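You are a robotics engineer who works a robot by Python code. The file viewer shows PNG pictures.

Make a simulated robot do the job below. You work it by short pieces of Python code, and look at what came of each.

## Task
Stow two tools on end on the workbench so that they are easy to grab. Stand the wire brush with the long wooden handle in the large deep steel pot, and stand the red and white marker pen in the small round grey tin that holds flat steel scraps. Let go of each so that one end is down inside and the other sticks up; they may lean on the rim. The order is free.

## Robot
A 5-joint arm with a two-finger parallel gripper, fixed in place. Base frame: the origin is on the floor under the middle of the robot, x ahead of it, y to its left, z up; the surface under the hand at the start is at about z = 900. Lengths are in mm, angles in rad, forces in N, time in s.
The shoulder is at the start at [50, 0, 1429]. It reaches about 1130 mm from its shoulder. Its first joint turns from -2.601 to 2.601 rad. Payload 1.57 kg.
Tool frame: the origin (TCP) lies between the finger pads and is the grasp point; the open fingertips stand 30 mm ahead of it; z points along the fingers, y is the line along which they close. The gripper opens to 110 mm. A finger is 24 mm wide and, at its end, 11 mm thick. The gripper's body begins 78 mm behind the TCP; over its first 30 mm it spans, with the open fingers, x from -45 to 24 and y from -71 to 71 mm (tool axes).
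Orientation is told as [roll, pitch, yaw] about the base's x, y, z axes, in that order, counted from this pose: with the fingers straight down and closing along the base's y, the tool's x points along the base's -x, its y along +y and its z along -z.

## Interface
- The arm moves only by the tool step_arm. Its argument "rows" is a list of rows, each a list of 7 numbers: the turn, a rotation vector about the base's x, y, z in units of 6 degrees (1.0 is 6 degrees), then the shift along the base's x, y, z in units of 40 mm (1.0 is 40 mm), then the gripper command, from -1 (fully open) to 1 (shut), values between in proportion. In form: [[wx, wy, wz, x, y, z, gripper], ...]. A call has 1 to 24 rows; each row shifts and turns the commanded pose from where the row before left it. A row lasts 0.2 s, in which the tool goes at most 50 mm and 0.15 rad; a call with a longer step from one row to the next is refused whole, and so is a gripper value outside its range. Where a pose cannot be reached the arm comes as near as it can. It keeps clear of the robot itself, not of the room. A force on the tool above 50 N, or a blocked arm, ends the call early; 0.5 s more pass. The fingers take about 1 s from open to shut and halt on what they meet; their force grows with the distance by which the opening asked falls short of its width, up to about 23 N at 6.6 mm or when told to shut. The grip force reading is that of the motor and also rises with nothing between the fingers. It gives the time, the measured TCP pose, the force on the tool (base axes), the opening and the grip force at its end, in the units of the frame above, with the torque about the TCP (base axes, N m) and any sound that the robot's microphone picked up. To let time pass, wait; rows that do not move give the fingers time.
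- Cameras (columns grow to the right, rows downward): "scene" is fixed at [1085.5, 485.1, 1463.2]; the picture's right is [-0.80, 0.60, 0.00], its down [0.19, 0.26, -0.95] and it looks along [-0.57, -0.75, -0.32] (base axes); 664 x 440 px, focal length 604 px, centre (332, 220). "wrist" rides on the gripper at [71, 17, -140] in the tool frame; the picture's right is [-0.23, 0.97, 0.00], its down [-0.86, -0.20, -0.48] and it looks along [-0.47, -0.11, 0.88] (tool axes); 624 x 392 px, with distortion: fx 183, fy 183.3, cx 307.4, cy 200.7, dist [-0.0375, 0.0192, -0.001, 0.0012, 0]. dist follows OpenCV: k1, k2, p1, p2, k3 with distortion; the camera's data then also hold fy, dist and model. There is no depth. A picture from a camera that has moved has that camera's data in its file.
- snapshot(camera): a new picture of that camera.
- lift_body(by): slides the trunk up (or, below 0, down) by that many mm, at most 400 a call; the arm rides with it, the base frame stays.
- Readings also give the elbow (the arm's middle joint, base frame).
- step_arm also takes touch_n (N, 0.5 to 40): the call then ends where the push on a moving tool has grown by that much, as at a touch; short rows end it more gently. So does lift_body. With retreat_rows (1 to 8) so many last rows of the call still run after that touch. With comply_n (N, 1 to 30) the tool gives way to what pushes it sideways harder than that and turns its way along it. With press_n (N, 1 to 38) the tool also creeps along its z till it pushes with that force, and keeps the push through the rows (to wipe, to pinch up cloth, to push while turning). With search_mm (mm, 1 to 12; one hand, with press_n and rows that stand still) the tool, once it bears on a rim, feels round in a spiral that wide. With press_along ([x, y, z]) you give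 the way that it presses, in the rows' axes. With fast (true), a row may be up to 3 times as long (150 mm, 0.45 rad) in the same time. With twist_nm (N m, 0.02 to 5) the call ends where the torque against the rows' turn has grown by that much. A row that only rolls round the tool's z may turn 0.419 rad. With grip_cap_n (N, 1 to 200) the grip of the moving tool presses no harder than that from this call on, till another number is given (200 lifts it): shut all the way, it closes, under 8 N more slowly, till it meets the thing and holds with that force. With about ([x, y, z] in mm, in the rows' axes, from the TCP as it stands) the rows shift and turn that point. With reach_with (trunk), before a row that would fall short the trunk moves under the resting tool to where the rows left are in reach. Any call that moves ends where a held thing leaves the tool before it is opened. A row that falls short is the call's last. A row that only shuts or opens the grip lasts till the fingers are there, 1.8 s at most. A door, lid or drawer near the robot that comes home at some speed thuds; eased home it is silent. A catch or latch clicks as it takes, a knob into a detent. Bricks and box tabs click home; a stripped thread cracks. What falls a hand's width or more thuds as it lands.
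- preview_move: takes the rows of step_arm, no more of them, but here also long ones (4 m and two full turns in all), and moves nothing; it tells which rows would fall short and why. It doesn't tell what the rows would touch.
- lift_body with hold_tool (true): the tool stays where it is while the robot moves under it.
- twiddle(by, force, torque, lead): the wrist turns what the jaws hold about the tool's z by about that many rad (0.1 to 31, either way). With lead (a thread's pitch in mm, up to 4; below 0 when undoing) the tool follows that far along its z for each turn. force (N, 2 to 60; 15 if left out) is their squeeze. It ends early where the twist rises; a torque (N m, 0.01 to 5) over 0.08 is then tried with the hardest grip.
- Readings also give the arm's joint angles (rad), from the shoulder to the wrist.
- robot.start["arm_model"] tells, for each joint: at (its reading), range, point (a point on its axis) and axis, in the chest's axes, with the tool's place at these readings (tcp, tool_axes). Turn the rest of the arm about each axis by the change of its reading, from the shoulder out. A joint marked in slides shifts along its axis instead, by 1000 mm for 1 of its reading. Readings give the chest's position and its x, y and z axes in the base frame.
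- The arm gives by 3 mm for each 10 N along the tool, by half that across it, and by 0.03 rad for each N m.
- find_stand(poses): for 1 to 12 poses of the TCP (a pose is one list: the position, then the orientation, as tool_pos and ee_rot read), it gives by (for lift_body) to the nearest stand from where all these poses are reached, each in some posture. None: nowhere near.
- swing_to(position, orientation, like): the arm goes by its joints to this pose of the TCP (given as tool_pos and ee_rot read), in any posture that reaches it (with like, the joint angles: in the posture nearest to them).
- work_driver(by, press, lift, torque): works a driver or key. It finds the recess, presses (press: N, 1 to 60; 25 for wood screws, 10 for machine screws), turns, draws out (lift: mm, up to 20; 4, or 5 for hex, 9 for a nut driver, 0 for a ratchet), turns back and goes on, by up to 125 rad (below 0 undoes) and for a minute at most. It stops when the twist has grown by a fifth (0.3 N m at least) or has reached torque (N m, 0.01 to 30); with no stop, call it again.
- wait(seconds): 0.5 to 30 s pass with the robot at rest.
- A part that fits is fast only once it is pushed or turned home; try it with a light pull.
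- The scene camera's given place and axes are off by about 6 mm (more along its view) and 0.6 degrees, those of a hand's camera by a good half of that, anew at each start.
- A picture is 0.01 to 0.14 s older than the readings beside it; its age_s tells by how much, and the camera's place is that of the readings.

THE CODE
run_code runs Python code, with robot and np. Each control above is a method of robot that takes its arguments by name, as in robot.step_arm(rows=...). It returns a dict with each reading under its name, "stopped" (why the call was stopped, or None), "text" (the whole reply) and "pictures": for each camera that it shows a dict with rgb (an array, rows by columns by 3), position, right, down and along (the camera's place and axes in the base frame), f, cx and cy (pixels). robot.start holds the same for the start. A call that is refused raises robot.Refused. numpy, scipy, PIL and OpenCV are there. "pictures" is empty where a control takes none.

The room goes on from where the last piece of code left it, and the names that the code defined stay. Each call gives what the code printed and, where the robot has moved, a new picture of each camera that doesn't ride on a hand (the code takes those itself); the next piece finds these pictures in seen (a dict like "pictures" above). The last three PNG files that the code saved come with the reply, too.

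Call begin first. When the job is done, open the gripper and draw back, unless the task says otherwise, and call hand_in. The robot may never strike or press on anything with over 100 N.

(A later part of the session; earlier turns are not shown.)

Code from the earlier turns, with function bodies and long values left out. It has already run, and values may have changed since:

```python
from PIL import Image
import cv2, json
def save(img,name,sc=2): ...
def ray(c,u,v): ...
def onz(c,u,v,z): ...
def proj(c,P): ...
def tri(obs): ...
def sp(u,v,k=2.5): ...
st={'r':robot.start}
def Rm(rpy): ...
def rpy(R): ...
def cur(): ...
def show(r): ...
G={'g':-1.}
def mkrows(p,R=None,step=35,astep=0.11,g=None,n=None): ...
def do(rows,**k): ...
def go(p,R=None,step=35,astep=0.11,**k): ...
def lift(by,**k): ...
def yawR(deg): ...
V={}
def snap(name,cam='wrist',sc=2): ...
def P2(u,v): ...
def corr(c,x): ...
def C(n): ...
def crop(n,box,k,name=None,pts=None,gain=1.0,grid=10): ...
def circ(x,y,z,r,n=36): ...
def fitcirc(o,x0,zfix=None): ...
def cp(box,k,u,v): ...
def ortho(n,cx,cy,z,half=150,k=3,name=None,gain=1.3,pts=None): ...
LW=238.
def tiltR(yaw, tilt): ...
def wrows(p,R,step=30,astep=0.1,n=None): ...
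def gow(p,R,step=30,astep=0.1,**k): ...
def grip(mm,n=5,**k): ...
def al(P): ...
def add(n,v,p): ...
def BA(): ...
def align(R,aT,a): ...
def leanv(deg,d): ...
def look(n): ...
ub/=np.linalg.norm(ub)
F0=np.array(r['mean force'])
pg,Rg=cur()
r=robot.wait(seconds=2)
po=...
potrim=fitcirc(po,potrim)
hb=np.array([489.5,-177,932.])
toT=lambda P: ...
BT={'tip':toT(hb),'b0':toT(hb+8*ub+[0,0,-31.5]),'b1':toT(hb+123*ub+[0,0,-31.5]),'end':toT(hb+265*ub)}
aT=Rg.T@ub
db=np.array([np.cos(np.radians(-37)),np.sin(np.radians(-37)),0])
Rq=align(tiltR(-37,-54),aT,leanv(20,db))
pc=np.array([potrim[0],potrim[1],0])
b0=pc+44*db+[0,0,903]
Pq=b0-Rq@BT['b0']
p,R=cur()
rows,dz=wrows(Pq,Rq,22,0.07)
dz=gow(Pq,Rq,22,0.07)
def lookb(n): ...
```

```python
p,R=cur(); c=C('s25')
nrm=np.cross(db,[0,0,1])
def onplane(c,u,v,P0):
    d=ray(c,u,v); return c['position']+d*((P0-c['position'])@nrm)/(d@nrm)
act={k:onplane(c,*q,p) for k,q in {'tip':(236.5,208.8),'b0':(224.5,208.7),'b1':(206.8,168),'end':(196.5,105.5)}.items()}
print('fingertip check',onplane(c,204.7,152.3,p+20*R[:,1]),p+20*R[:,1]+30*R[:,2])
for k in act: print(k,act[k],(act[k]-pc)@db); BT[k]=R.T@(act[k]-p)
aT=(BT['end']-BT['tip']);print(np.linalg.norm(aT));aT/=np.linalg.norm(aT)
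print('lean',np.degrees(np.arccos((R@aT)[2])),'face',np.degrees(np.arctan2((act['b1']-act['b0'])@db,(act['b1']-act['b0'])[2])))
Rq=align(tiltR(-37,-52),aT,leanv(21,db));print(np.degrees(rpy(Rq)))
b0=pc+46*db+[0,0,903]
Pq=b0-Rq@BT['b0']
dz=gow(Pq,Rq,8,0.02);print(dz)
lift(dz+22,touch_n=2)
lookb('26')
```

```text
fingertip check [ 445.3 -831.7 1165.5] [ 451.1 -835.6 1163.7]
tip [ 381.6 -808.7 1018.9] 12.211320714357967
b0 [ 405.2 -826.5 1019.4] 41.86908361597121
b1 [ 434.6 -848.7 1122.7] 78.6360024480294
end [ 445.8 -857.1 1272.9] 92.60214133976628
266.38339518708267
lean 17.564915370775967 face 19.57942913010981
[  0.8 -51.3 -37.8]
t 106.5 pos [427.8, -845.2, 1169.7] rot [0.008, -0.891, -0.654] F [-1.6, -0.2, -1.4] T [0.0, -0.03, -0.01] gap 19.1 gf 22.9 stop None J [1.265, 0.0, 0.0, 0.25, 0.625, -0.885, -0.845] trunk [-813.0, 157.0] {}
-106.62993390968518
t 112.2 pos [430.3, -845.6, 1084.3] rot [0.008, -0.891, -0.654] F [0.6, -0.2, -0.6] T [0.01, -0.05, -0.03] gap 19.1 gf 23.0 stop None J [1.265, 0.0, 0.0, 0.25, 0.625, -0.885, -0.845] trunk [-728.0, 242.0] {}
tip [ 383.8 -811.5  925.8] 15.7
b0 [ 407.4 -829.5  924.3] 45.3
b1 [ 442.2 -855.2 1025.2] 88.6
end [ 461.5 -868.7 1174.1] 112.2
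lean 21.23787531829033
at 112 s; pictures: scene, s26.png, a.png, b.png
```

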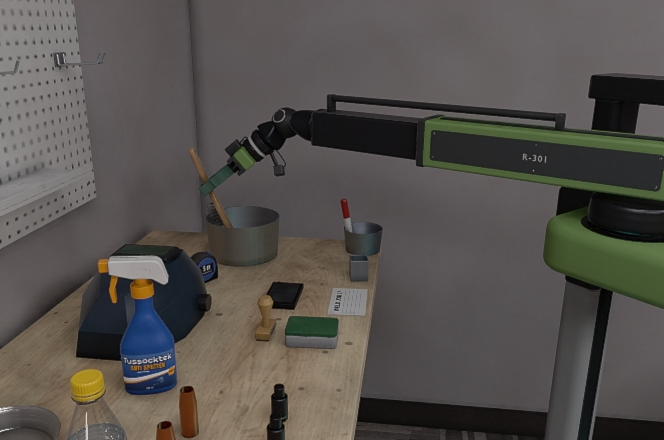

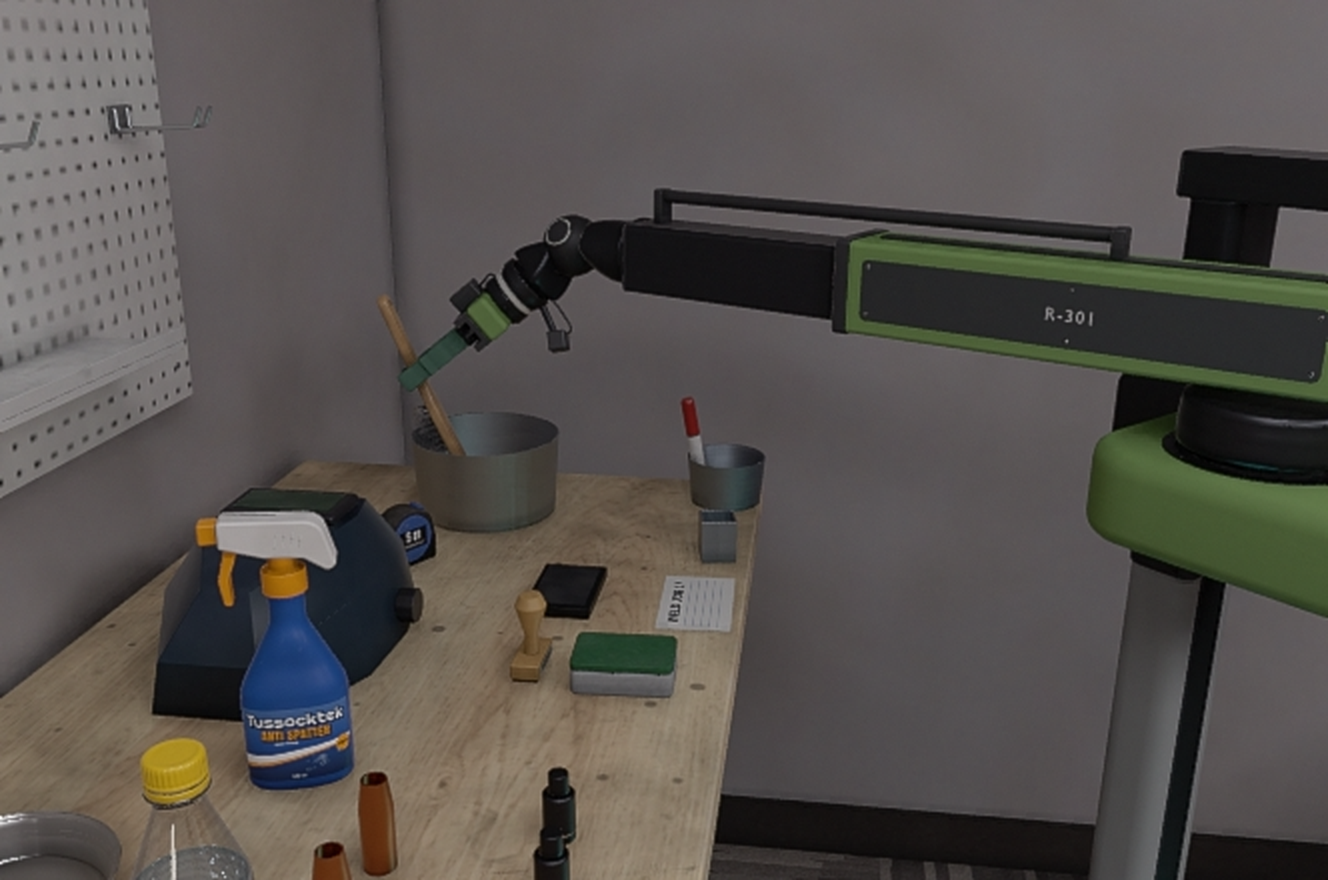

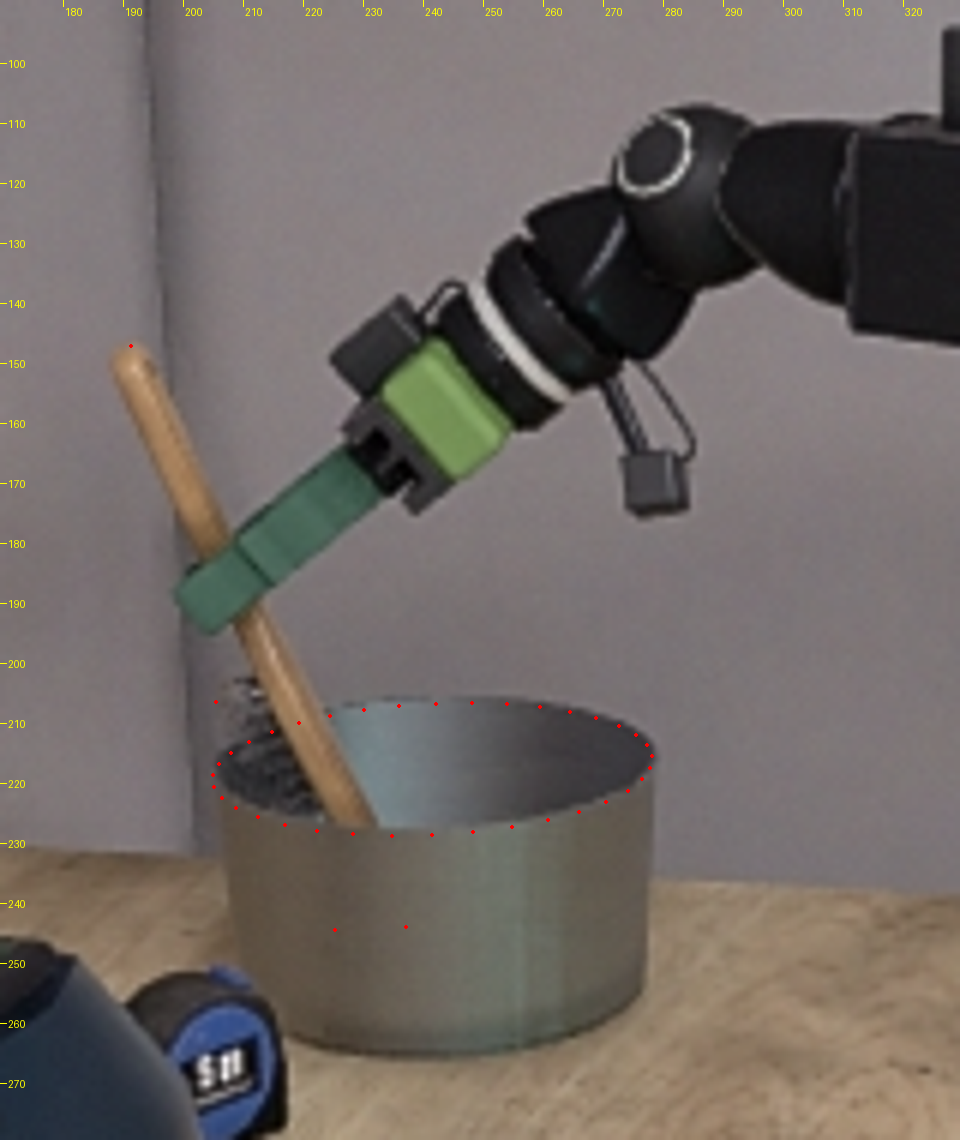

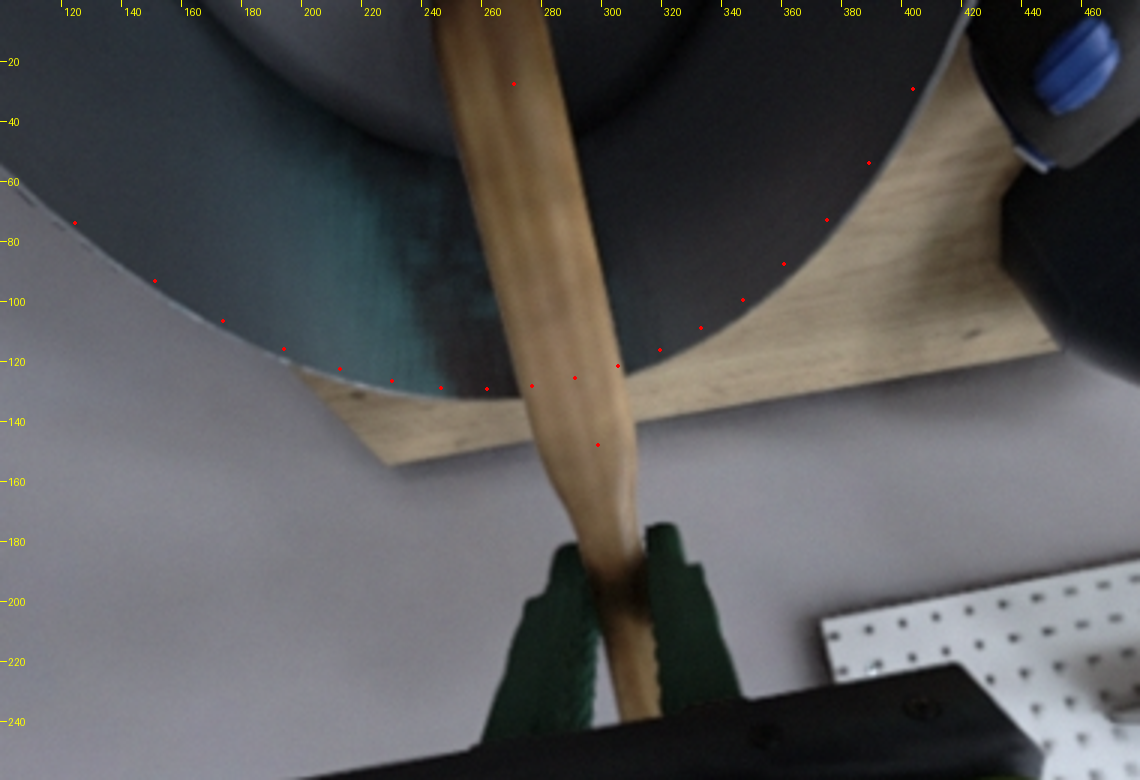

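```python
r=lift(-14,touch_n=2)
if not r['stopped']: r=lift(-14,touch_n=2)
r=robot.wait(seconds=1.5);st['r']=r;print(r['mean force'],r['torque'])
lookb('27')
```

```text
t 113.9 pos [429.7, -846.0, 1073.8] rot [0.01, -0.895, -0.655] F [0.5, 0.1, 1.0] T [-0.04, -0.03, 0.02] gap 19.1 gf 23.0 stop the force on the tool changed by as much as was asked; the commanded pose is now the measured one J [1.265, 0.0, 0.0, 0.25, 0.627, -0.885, -0.845] trunk [-719.0, 251.0] {}
[0.29, -0.31, 0.44] [-0.02, -0.06, 0.01]
tip [ 383.8 -812.1  915. ] 16.1
b0 [ 407.4 -830.1  913.7] 45.7
b1 [ 441.8 -855.7 1014.7] 88.6
end [ 460.6 -868.9 1163.7] 111.6
lean 21.007389143559646
at 115 s; pictures: scene, s27.png, a.png, b.png
```

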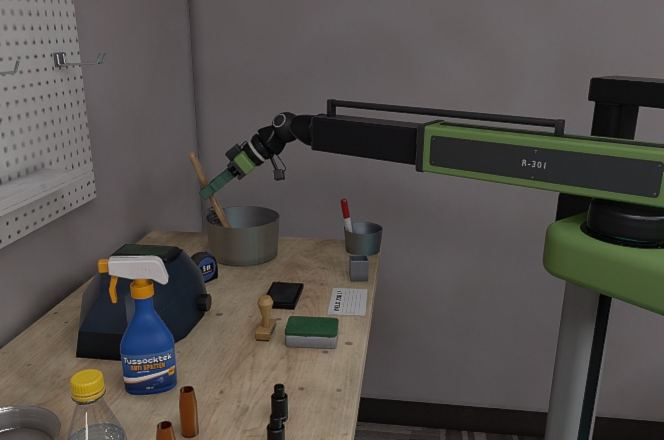

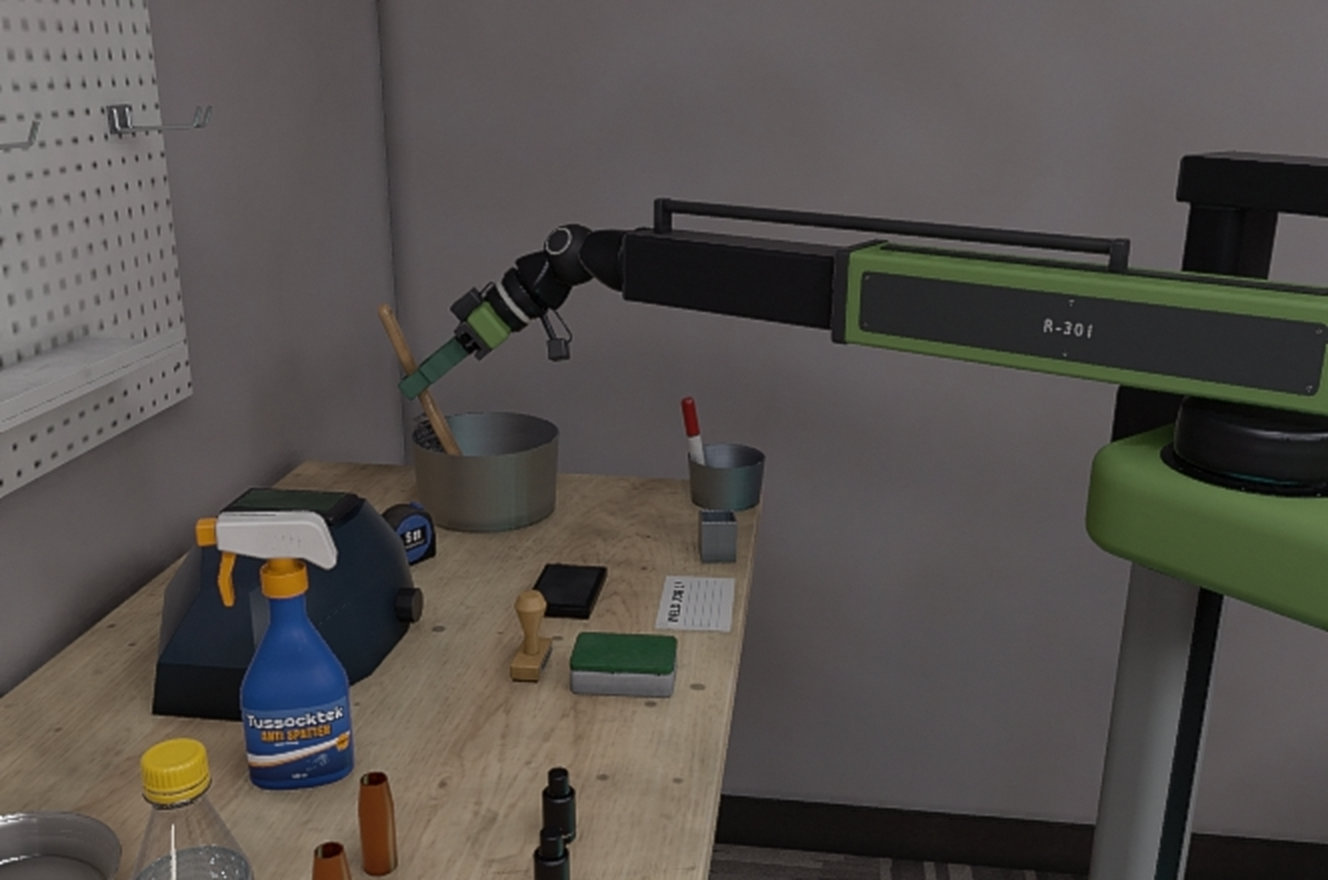

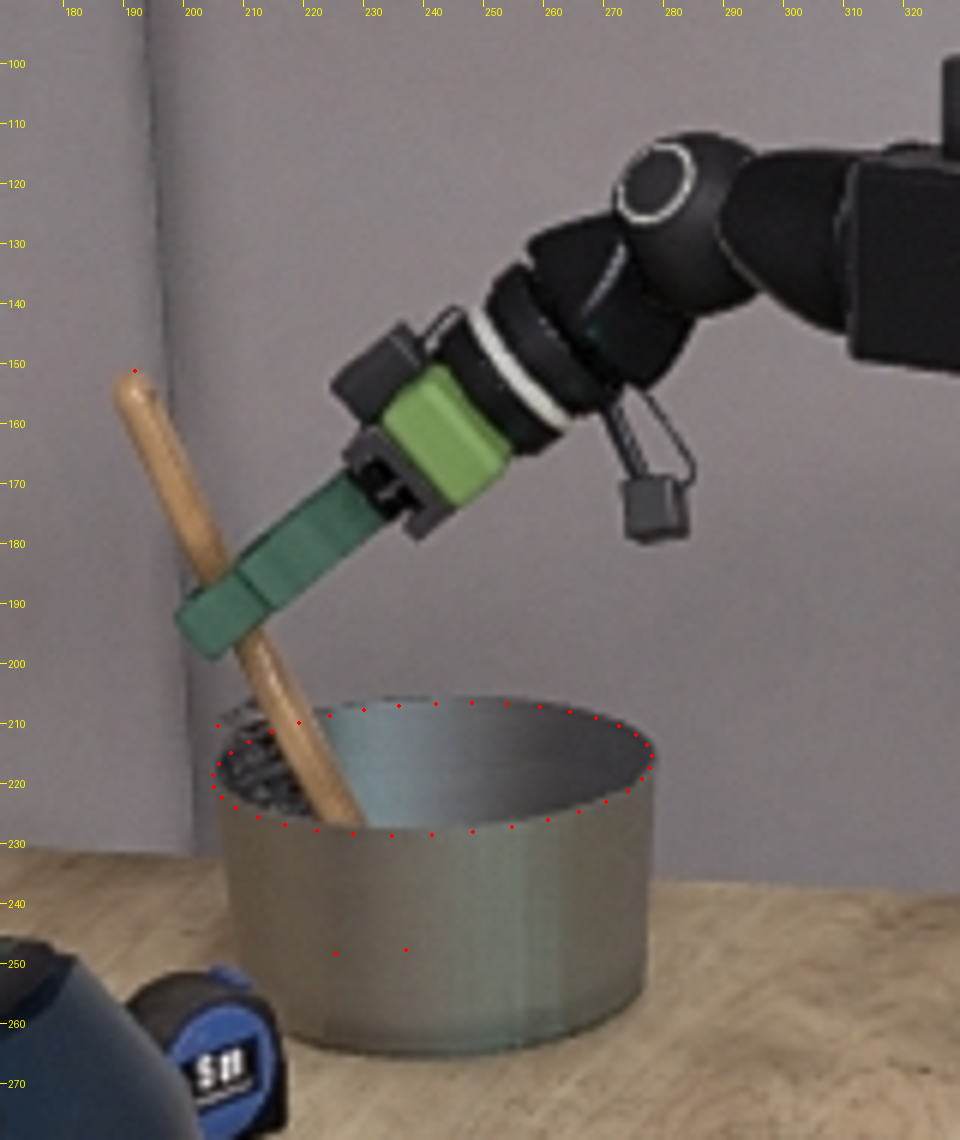

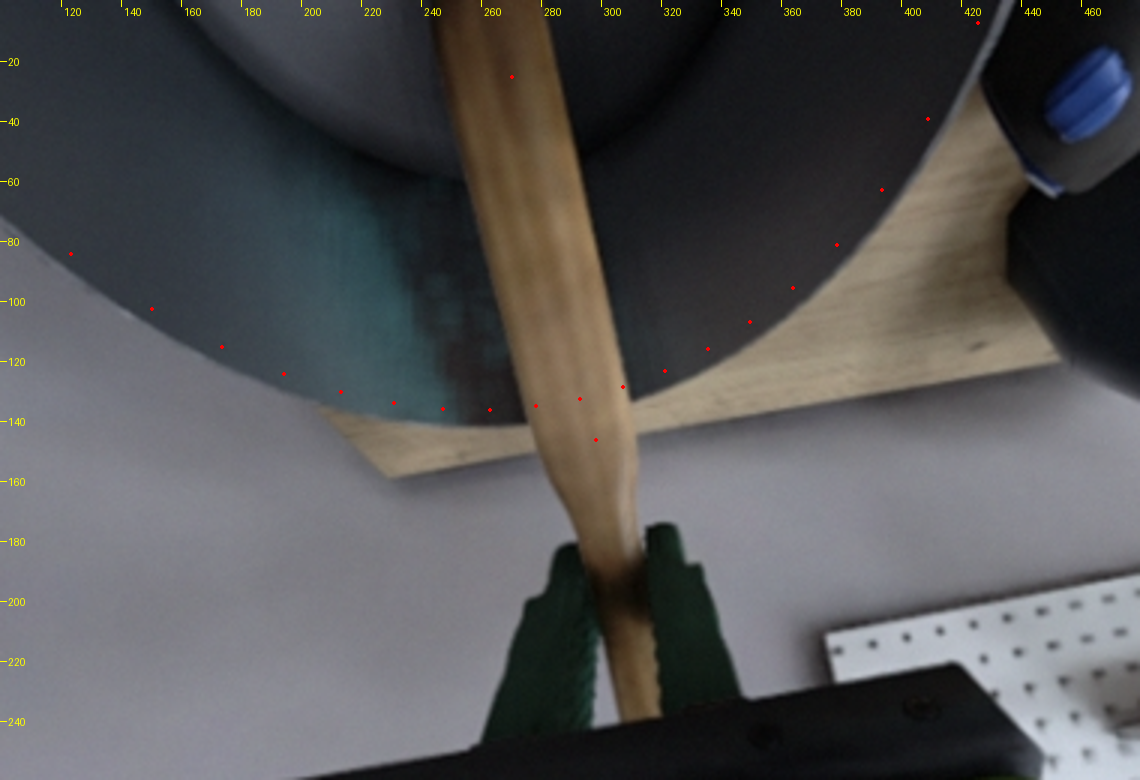

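```python
bb=(100,0)
pf=fitcirc([('w27',[cp(bb,3,*q) for q in [(188,5),(260,87),(340,142),(450,180),(600,152),(680,87),(728,20)]]),('w26',[cp(bb,3,*q) for q in [(203,5),(290,92),(440,155),(600,124),(702,20)]]),('w5',[P2(356,355),P2(375,400),P2(420,422)]),('w2',[cp((120,60),5,*q) for q in [(703,680),(760,770),(870,810),(970,770)]])],[372,-801,905,80])
pr2=fitcirc(po+[('w27',[cp(bb,3,*q) for q in [(2,218),(200,356),(480,425),(700,375),(900,200),(1005,5)]]),('w25',[cp(bb,3,*q) for q in [(150,3),(300,130),(450,184),(620,143),(742,3)]])],potrim)
for i in range(3):
    r=robot.wait(seconds=3);st['r']=r;print(r['mean force'],r['torque'])
crop('w27',(100,0,480,260),3,'b.png',np.vstack([circ(*pf),circ(*pr2)]),2.2,20)
```

```text
[ 374.4 -801.1  904.2   83.2] [-0.7  1.7  1.2  0.8  0.6  1.1  1.5  0.2  1.2 -1.7 -2.1 -0.9 -1.4 -0.2
 -1.6 -0.1 -1.7 -1.3 -1.6]
[ 372.4 -801.4  999.9   91.3] [-1.8  0.6 -0.4 -0.4 -0.6 -0.4 -1.6 -0.9 -0.7 -0.3 -0.9  0.5  0.2 -0.8
 -4.2  1.9  1.2 -4.2 -2.  -2.2  0.3 -0.3 -1.  -1.3 -0.2  2.1  1.9  3.1
  3.1  1.4  0.4 -0.1  0.1  1.   1.4]
[0.14, -0.3, 1.03] [0.03, 0.01, -0.02]
[0.47, -0.24, 1.54] [0.0, 0.02, -0.01]
[0.43, -0.34, 2.05] [0.0, 0.02, 0.02]
at 124 s; pictures: scene, b.png
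```

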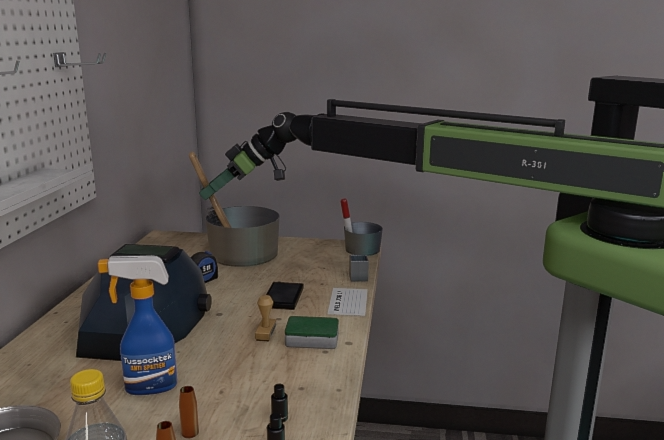

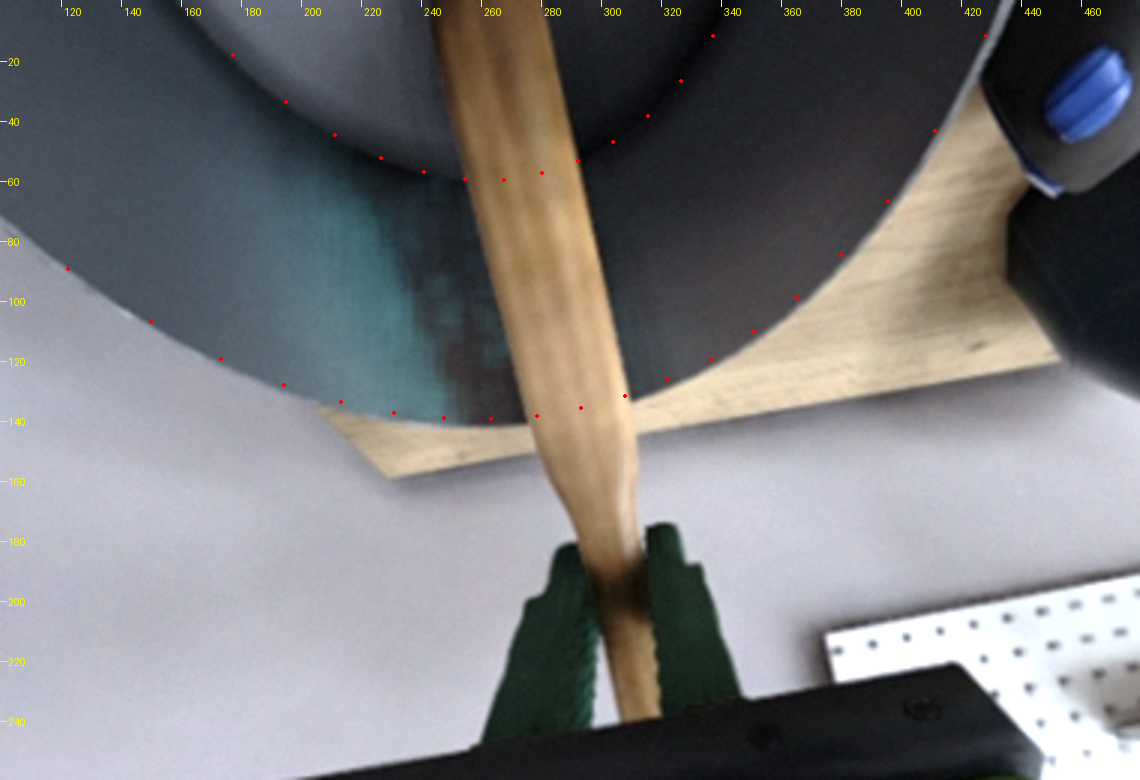

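```python
rows=[[0,0,0,0,0,0,1-2*g/110] for g in (13,16,18,19,20,21,22,23,24,26,28,31,34,38,42,46,50,50)]
G['g']=rows[-1][-1]
r=do(rows);print(r['text'])
lookb('28')
r=robot.wait(seconds=5);st['r']=r;print(r['text'])
lookb('29')
```

```text
t 128.5 pos [429.7, -845.5, 1073.7] rot [0.009, -0.892, -0.656] F [-0.1, 0.3, -0.6] T [0.01, 0.01, 0.0] gap 50.3 gf 0.0 stop None J [1.265, 0.0, 0.0, 0.25, 0.627, -0.887, -0.843] trunk [-719.0, 251.0] {}
time: 128.5
tool_pos: [429.7, -845.5, 1073.7]
ee_rot: [0.009, -0.892, -0.656]
contact_force: [-0.1, 0.3, -0.6]
mean force: [0.1, -0.11, 0.34]
torque: [0.01, 0.01, 0.0]
finger_gap: 50.3
gripper_force: 0.0
joint angles: [1.265, 0.0, 0.0, 0.25, 0.627, -0.887, -0.843]
elbow: [251.6, -636.9, 1223.3]
joints allow a turn about the tool's z of: [3.84, -2.094]
trunk travel left (down, up): [-719.0, 251.0]
chest position: [1.1, -1.0, 1224.4]
chest axes: [[1.0, 0.0, 0.0002], [0.0, 1.0, 0.0], [-0.0002, 0.0, 1.0]]
tip [ 383.4 -811.3  915.1] 15.3
b0 [ 407.  -829.3  913.7] 44.9
b1 [ 441.7 -855.1 1014.6] 88.2
end [ 460.8 -868.6 1163.5] 111.6
lean 21.179904571399433
time: 133.5
tool_pos: [429.7, -845.5, 1073.7]
ee_rot: [0.009, -0.892, -0.656]
contact_force: [-0.2, 0.5, -1.4]
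mean force: [0.15, -0.09, -0.04]
torque: [-0.01, 0.01, 0.01]
finger_gap: 50.3
gripper_force: 0.0
joint angles: [1.265, 0.0, 0.0, 0.25, 0.627, -0.887, -0.843]
elbow: [251.2, -637.8, 1223.7]
trunk travel left (down, up): [-719.0, 251.0]
chest position: [1.1, -0.9, 1224.4]
chest axes: [[1.0, 0.0, 0.0002], [0.0, 1.0, 0.0], [-0.0002, 0.0, 1.0]]
tip [ 383.4 -811.3  915.1] 15.3
b0 [ 407.  -829.3  913.7] 44.9
b1 [ 441.7 -855.1 1014.6] 88.2
end [ 460.8 -868.6 1163.5] 111.6
lean 21.179904571399433
at 134 s; pictures: scene, s29.png, a.png, b.png
```

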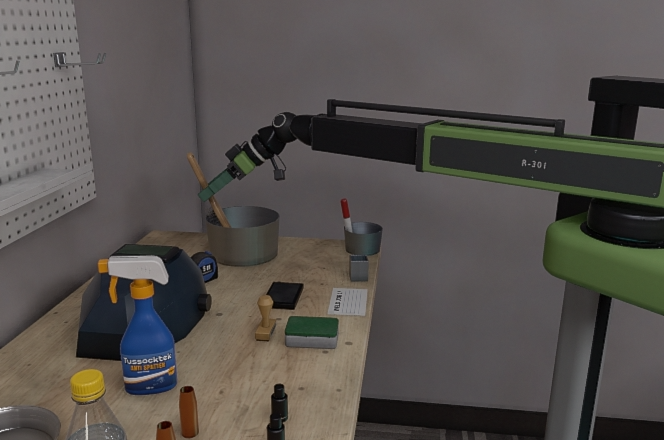

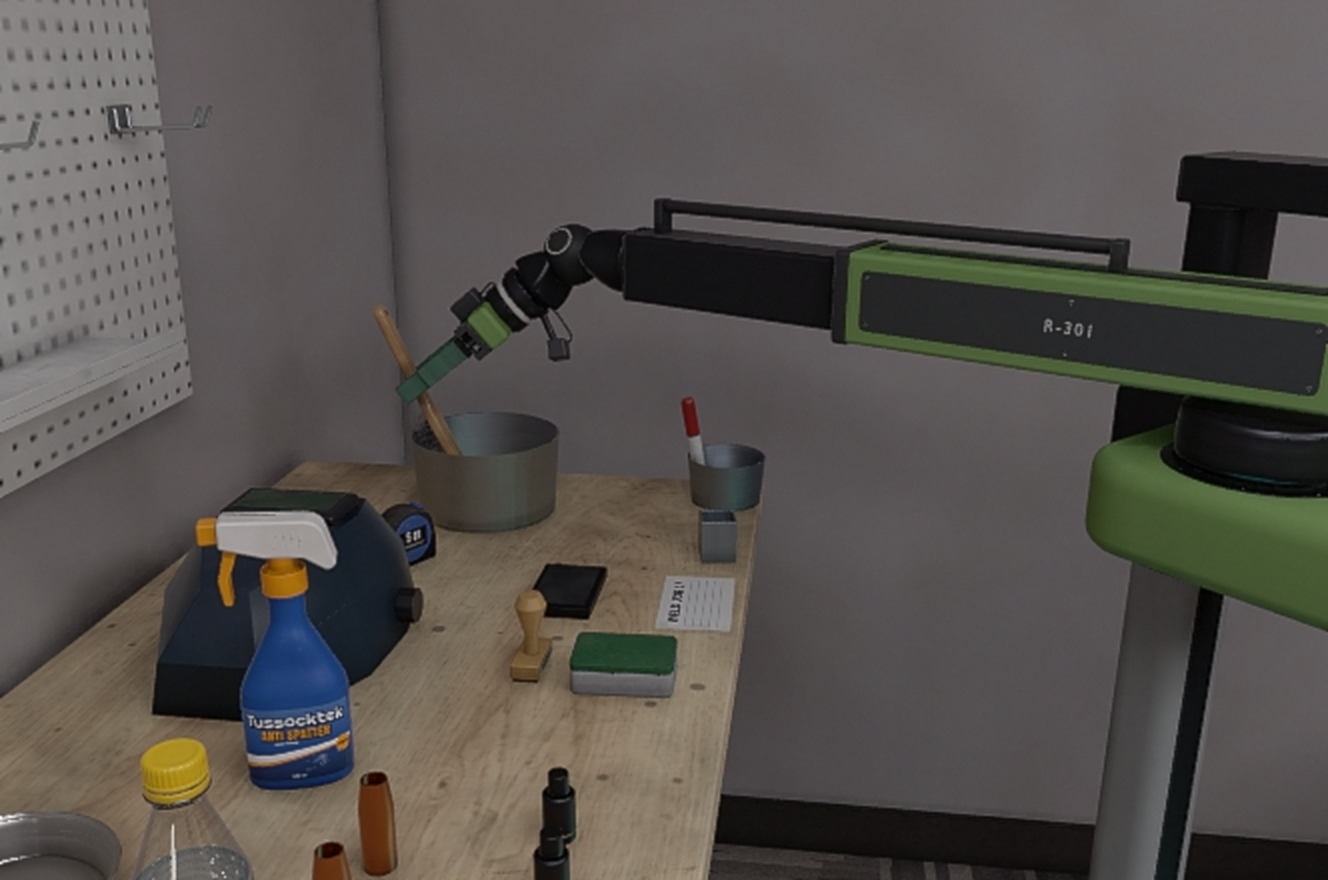

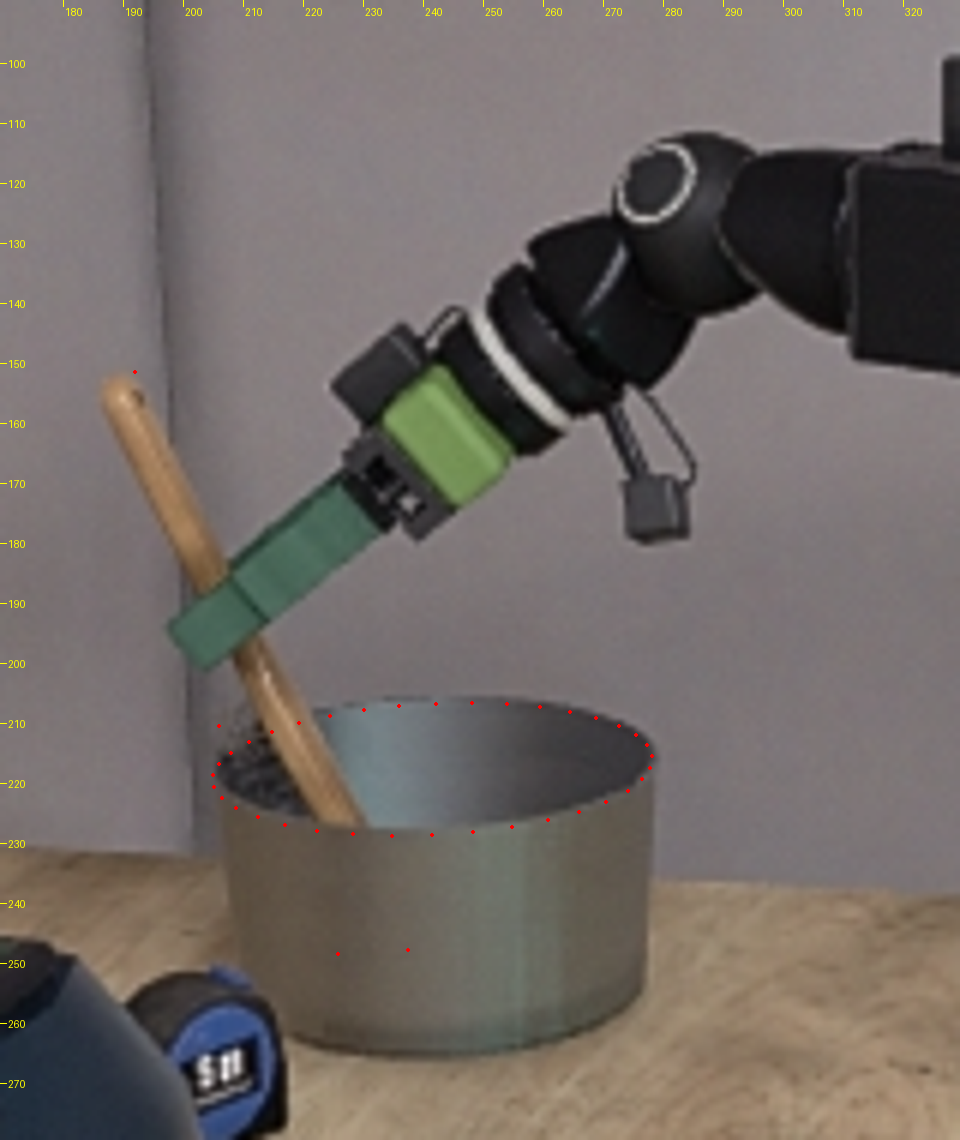

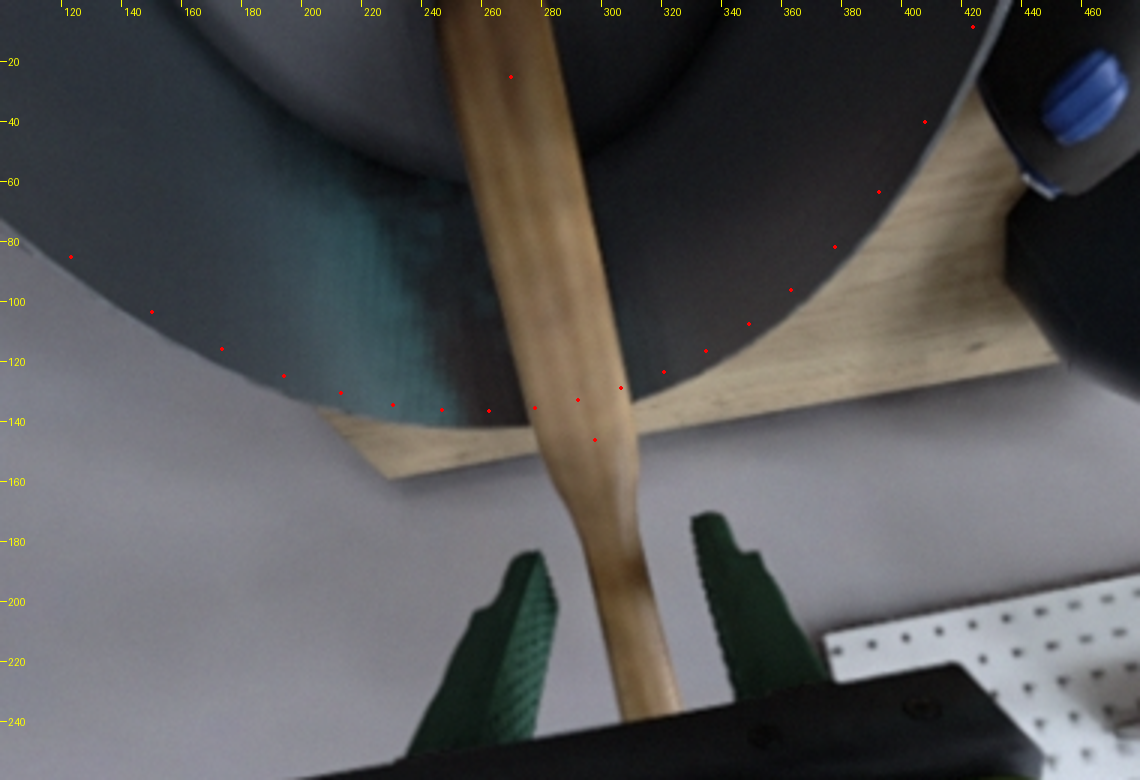

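```python
grip(110,4)
p,R=cur(); gow(p-60*db,R,step=15)
lift(220)
snap('s30','scene')
p,R=cur()
gow(np.array([300,-700,1200.]),tiltR(-65,0))
snap('w31')
for i in range(2):
    r=robot.wait(seconds=25);st['r']=r
print(r['text'])
snap('w32');snap('s32','scene')
o=Image.new('RGB',(1320,1500))
for i,n in enumerate(['s29','s32']): o.paste(crop(n,(170,145,390,270),6,None,None,1.4),(0,750*i))
o.save('a.png')
save(np.clip(V['w32']['rgb']*1.5,0,255).astype(np.uint8),'b.png',2.5)
d=np.abs(cv2.GaussianBlur(V['s32']['rgb'].astype(np.float32),(0,0),1)-cv2.GaussianBlur(V['s0']['rgb'].astype(np.float32),(0,0),1))
save(np.clip(d*5,0,255).astype(np.uint8),'c.png',2)
```

```text
t 135.1 pos [430.1, -846.2, 1073.5] rot [0.009, -0.892, -0.656] F [0.2, 0.2, 1.1] T [-0.01, 0.0, 0.04] gap 109.7 gf 0.0 stop None J [1.264, 0.0, 0.0, 0.251, 0.625, -0.887, -0.843] trunk [-719.0, 251.0] {}
t 136.6 pos [383.3, -809.3, 1074.2] rot [0.01, -0.894, -0.656] F [-0.7, 0.3, -0.3] T [0.01, 0.02, 0.02] gap 109.7 gf 0.1 stop None J [1.312, 0.0, 0.0, 0.201, 0.658, -0.915, -0.894] trunk [-719.0, 251.0] {}
t 139.5 pos [383.0, -808.0, 1292.8] rot [0.01, -0.892, -0.655] F [0.8, -0.2, -0.6] T [0.04, -0.02, 0.03] gap 109.7 gf 0.1 stop None J [1.312, 0.0, 0.0, 0.202, 0.656, -0.916, -0.892] trunk [-939.0, 31.0] {}
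t 142.3 pos [299.7, -701.4, 1205.9] rot [-0.003, 0.002, -1.134] F [-0.3, 0.2, -0.4] T [-0.02, 0.02, -0.02] gap 109.7 gf 0.1 stop None J [1.227, 0.0, 0.0, 0.223, -0.003, -1.569, -0.093] trunk [-939.0, 31.0] {}
time: 192.3
tool_pos: [299.9, -701.4, 1206.0]
ee_rot: [-0.001, 0.002, -1.133]
contact_force: [0.0, -0.3, 0.3]
mean force: [0.02, 0.01, 0.03]
torque: [0.04, -0.01, 0.0]
finger_gap: 109.7
gripper_force: 0.0
joint angles: [1.227, 0.0, 0.0, 0.223, -0.003, -1.571, -0.094]
elbow: [263.6, -606.1, 1445.6]
trunk travel left (down, up): [-939.0, 31.0]
chest position: [0.2, -1.2, 1444.4]
chest axes: [[1.0, 0.0, 0.0002], [0.0, 1.0, 0.0], [-0.0002, 0.0, 1.0]]
at 192 s; pictures: scene, a.png, b.png, c.png
```

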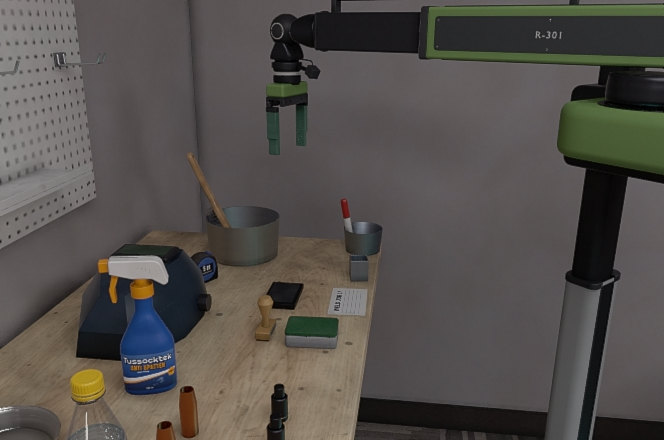

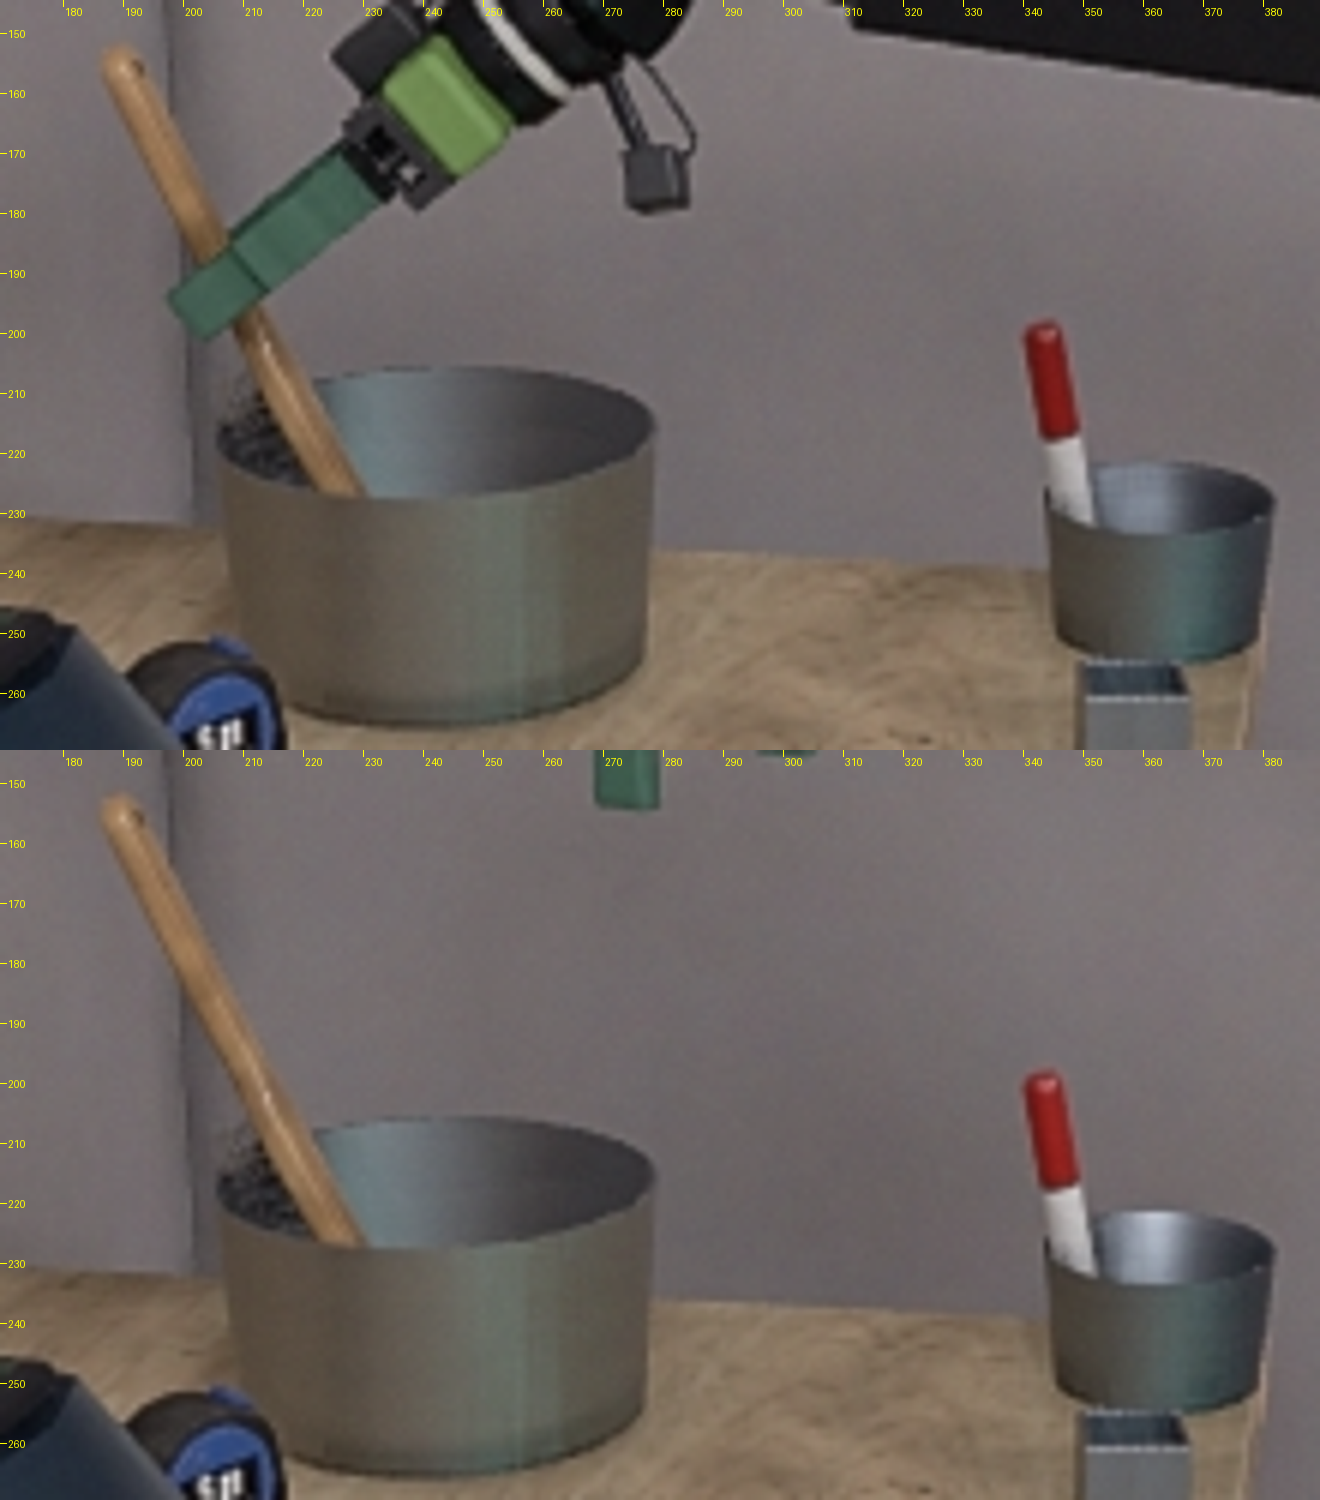

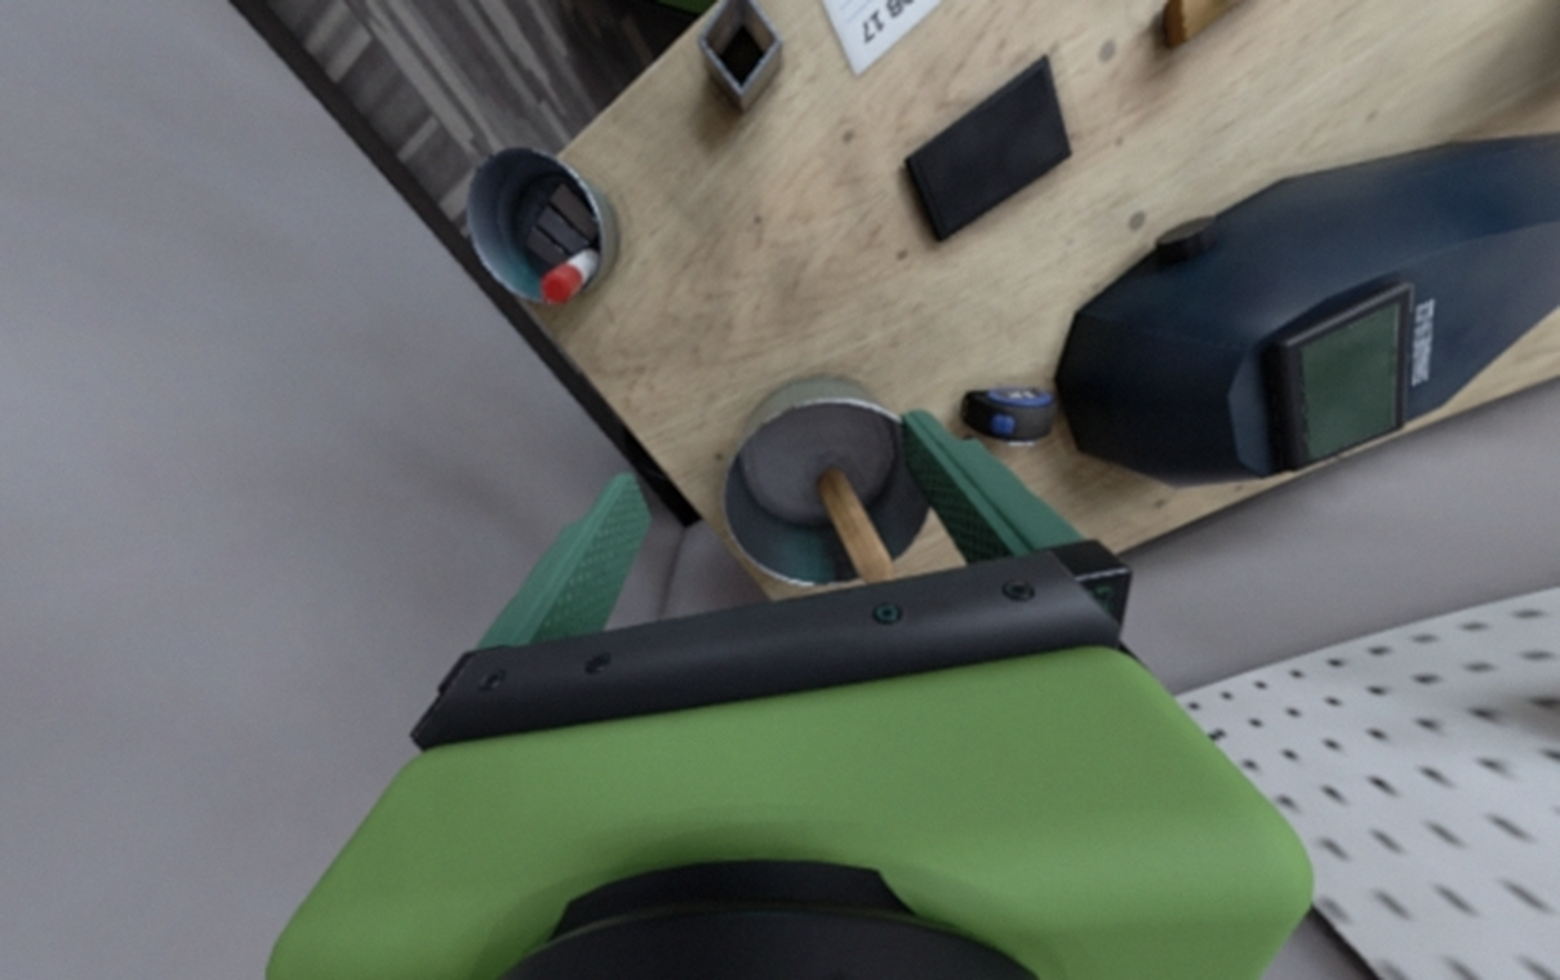

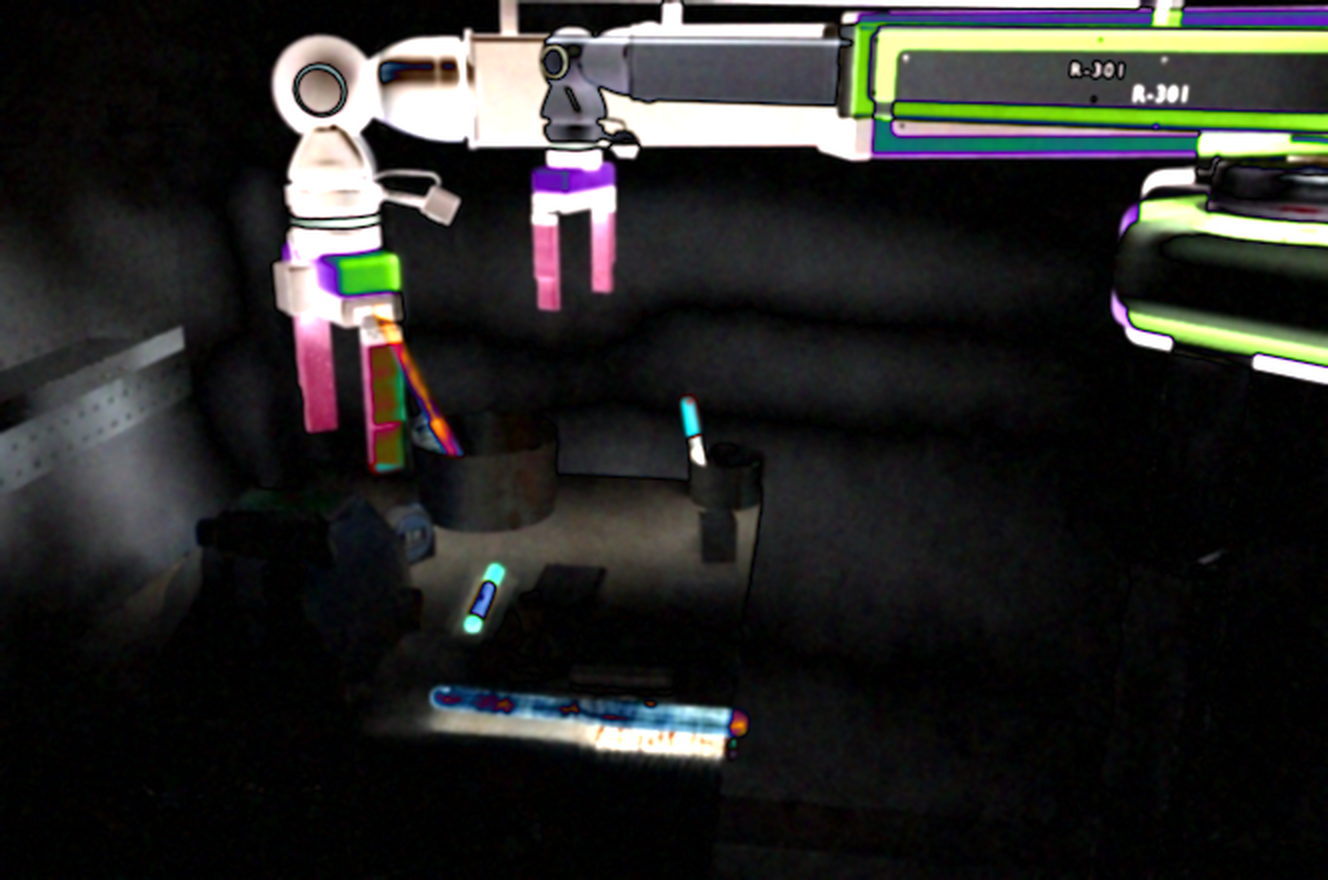

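Request:
hand_in()

```text
Handed in.
```

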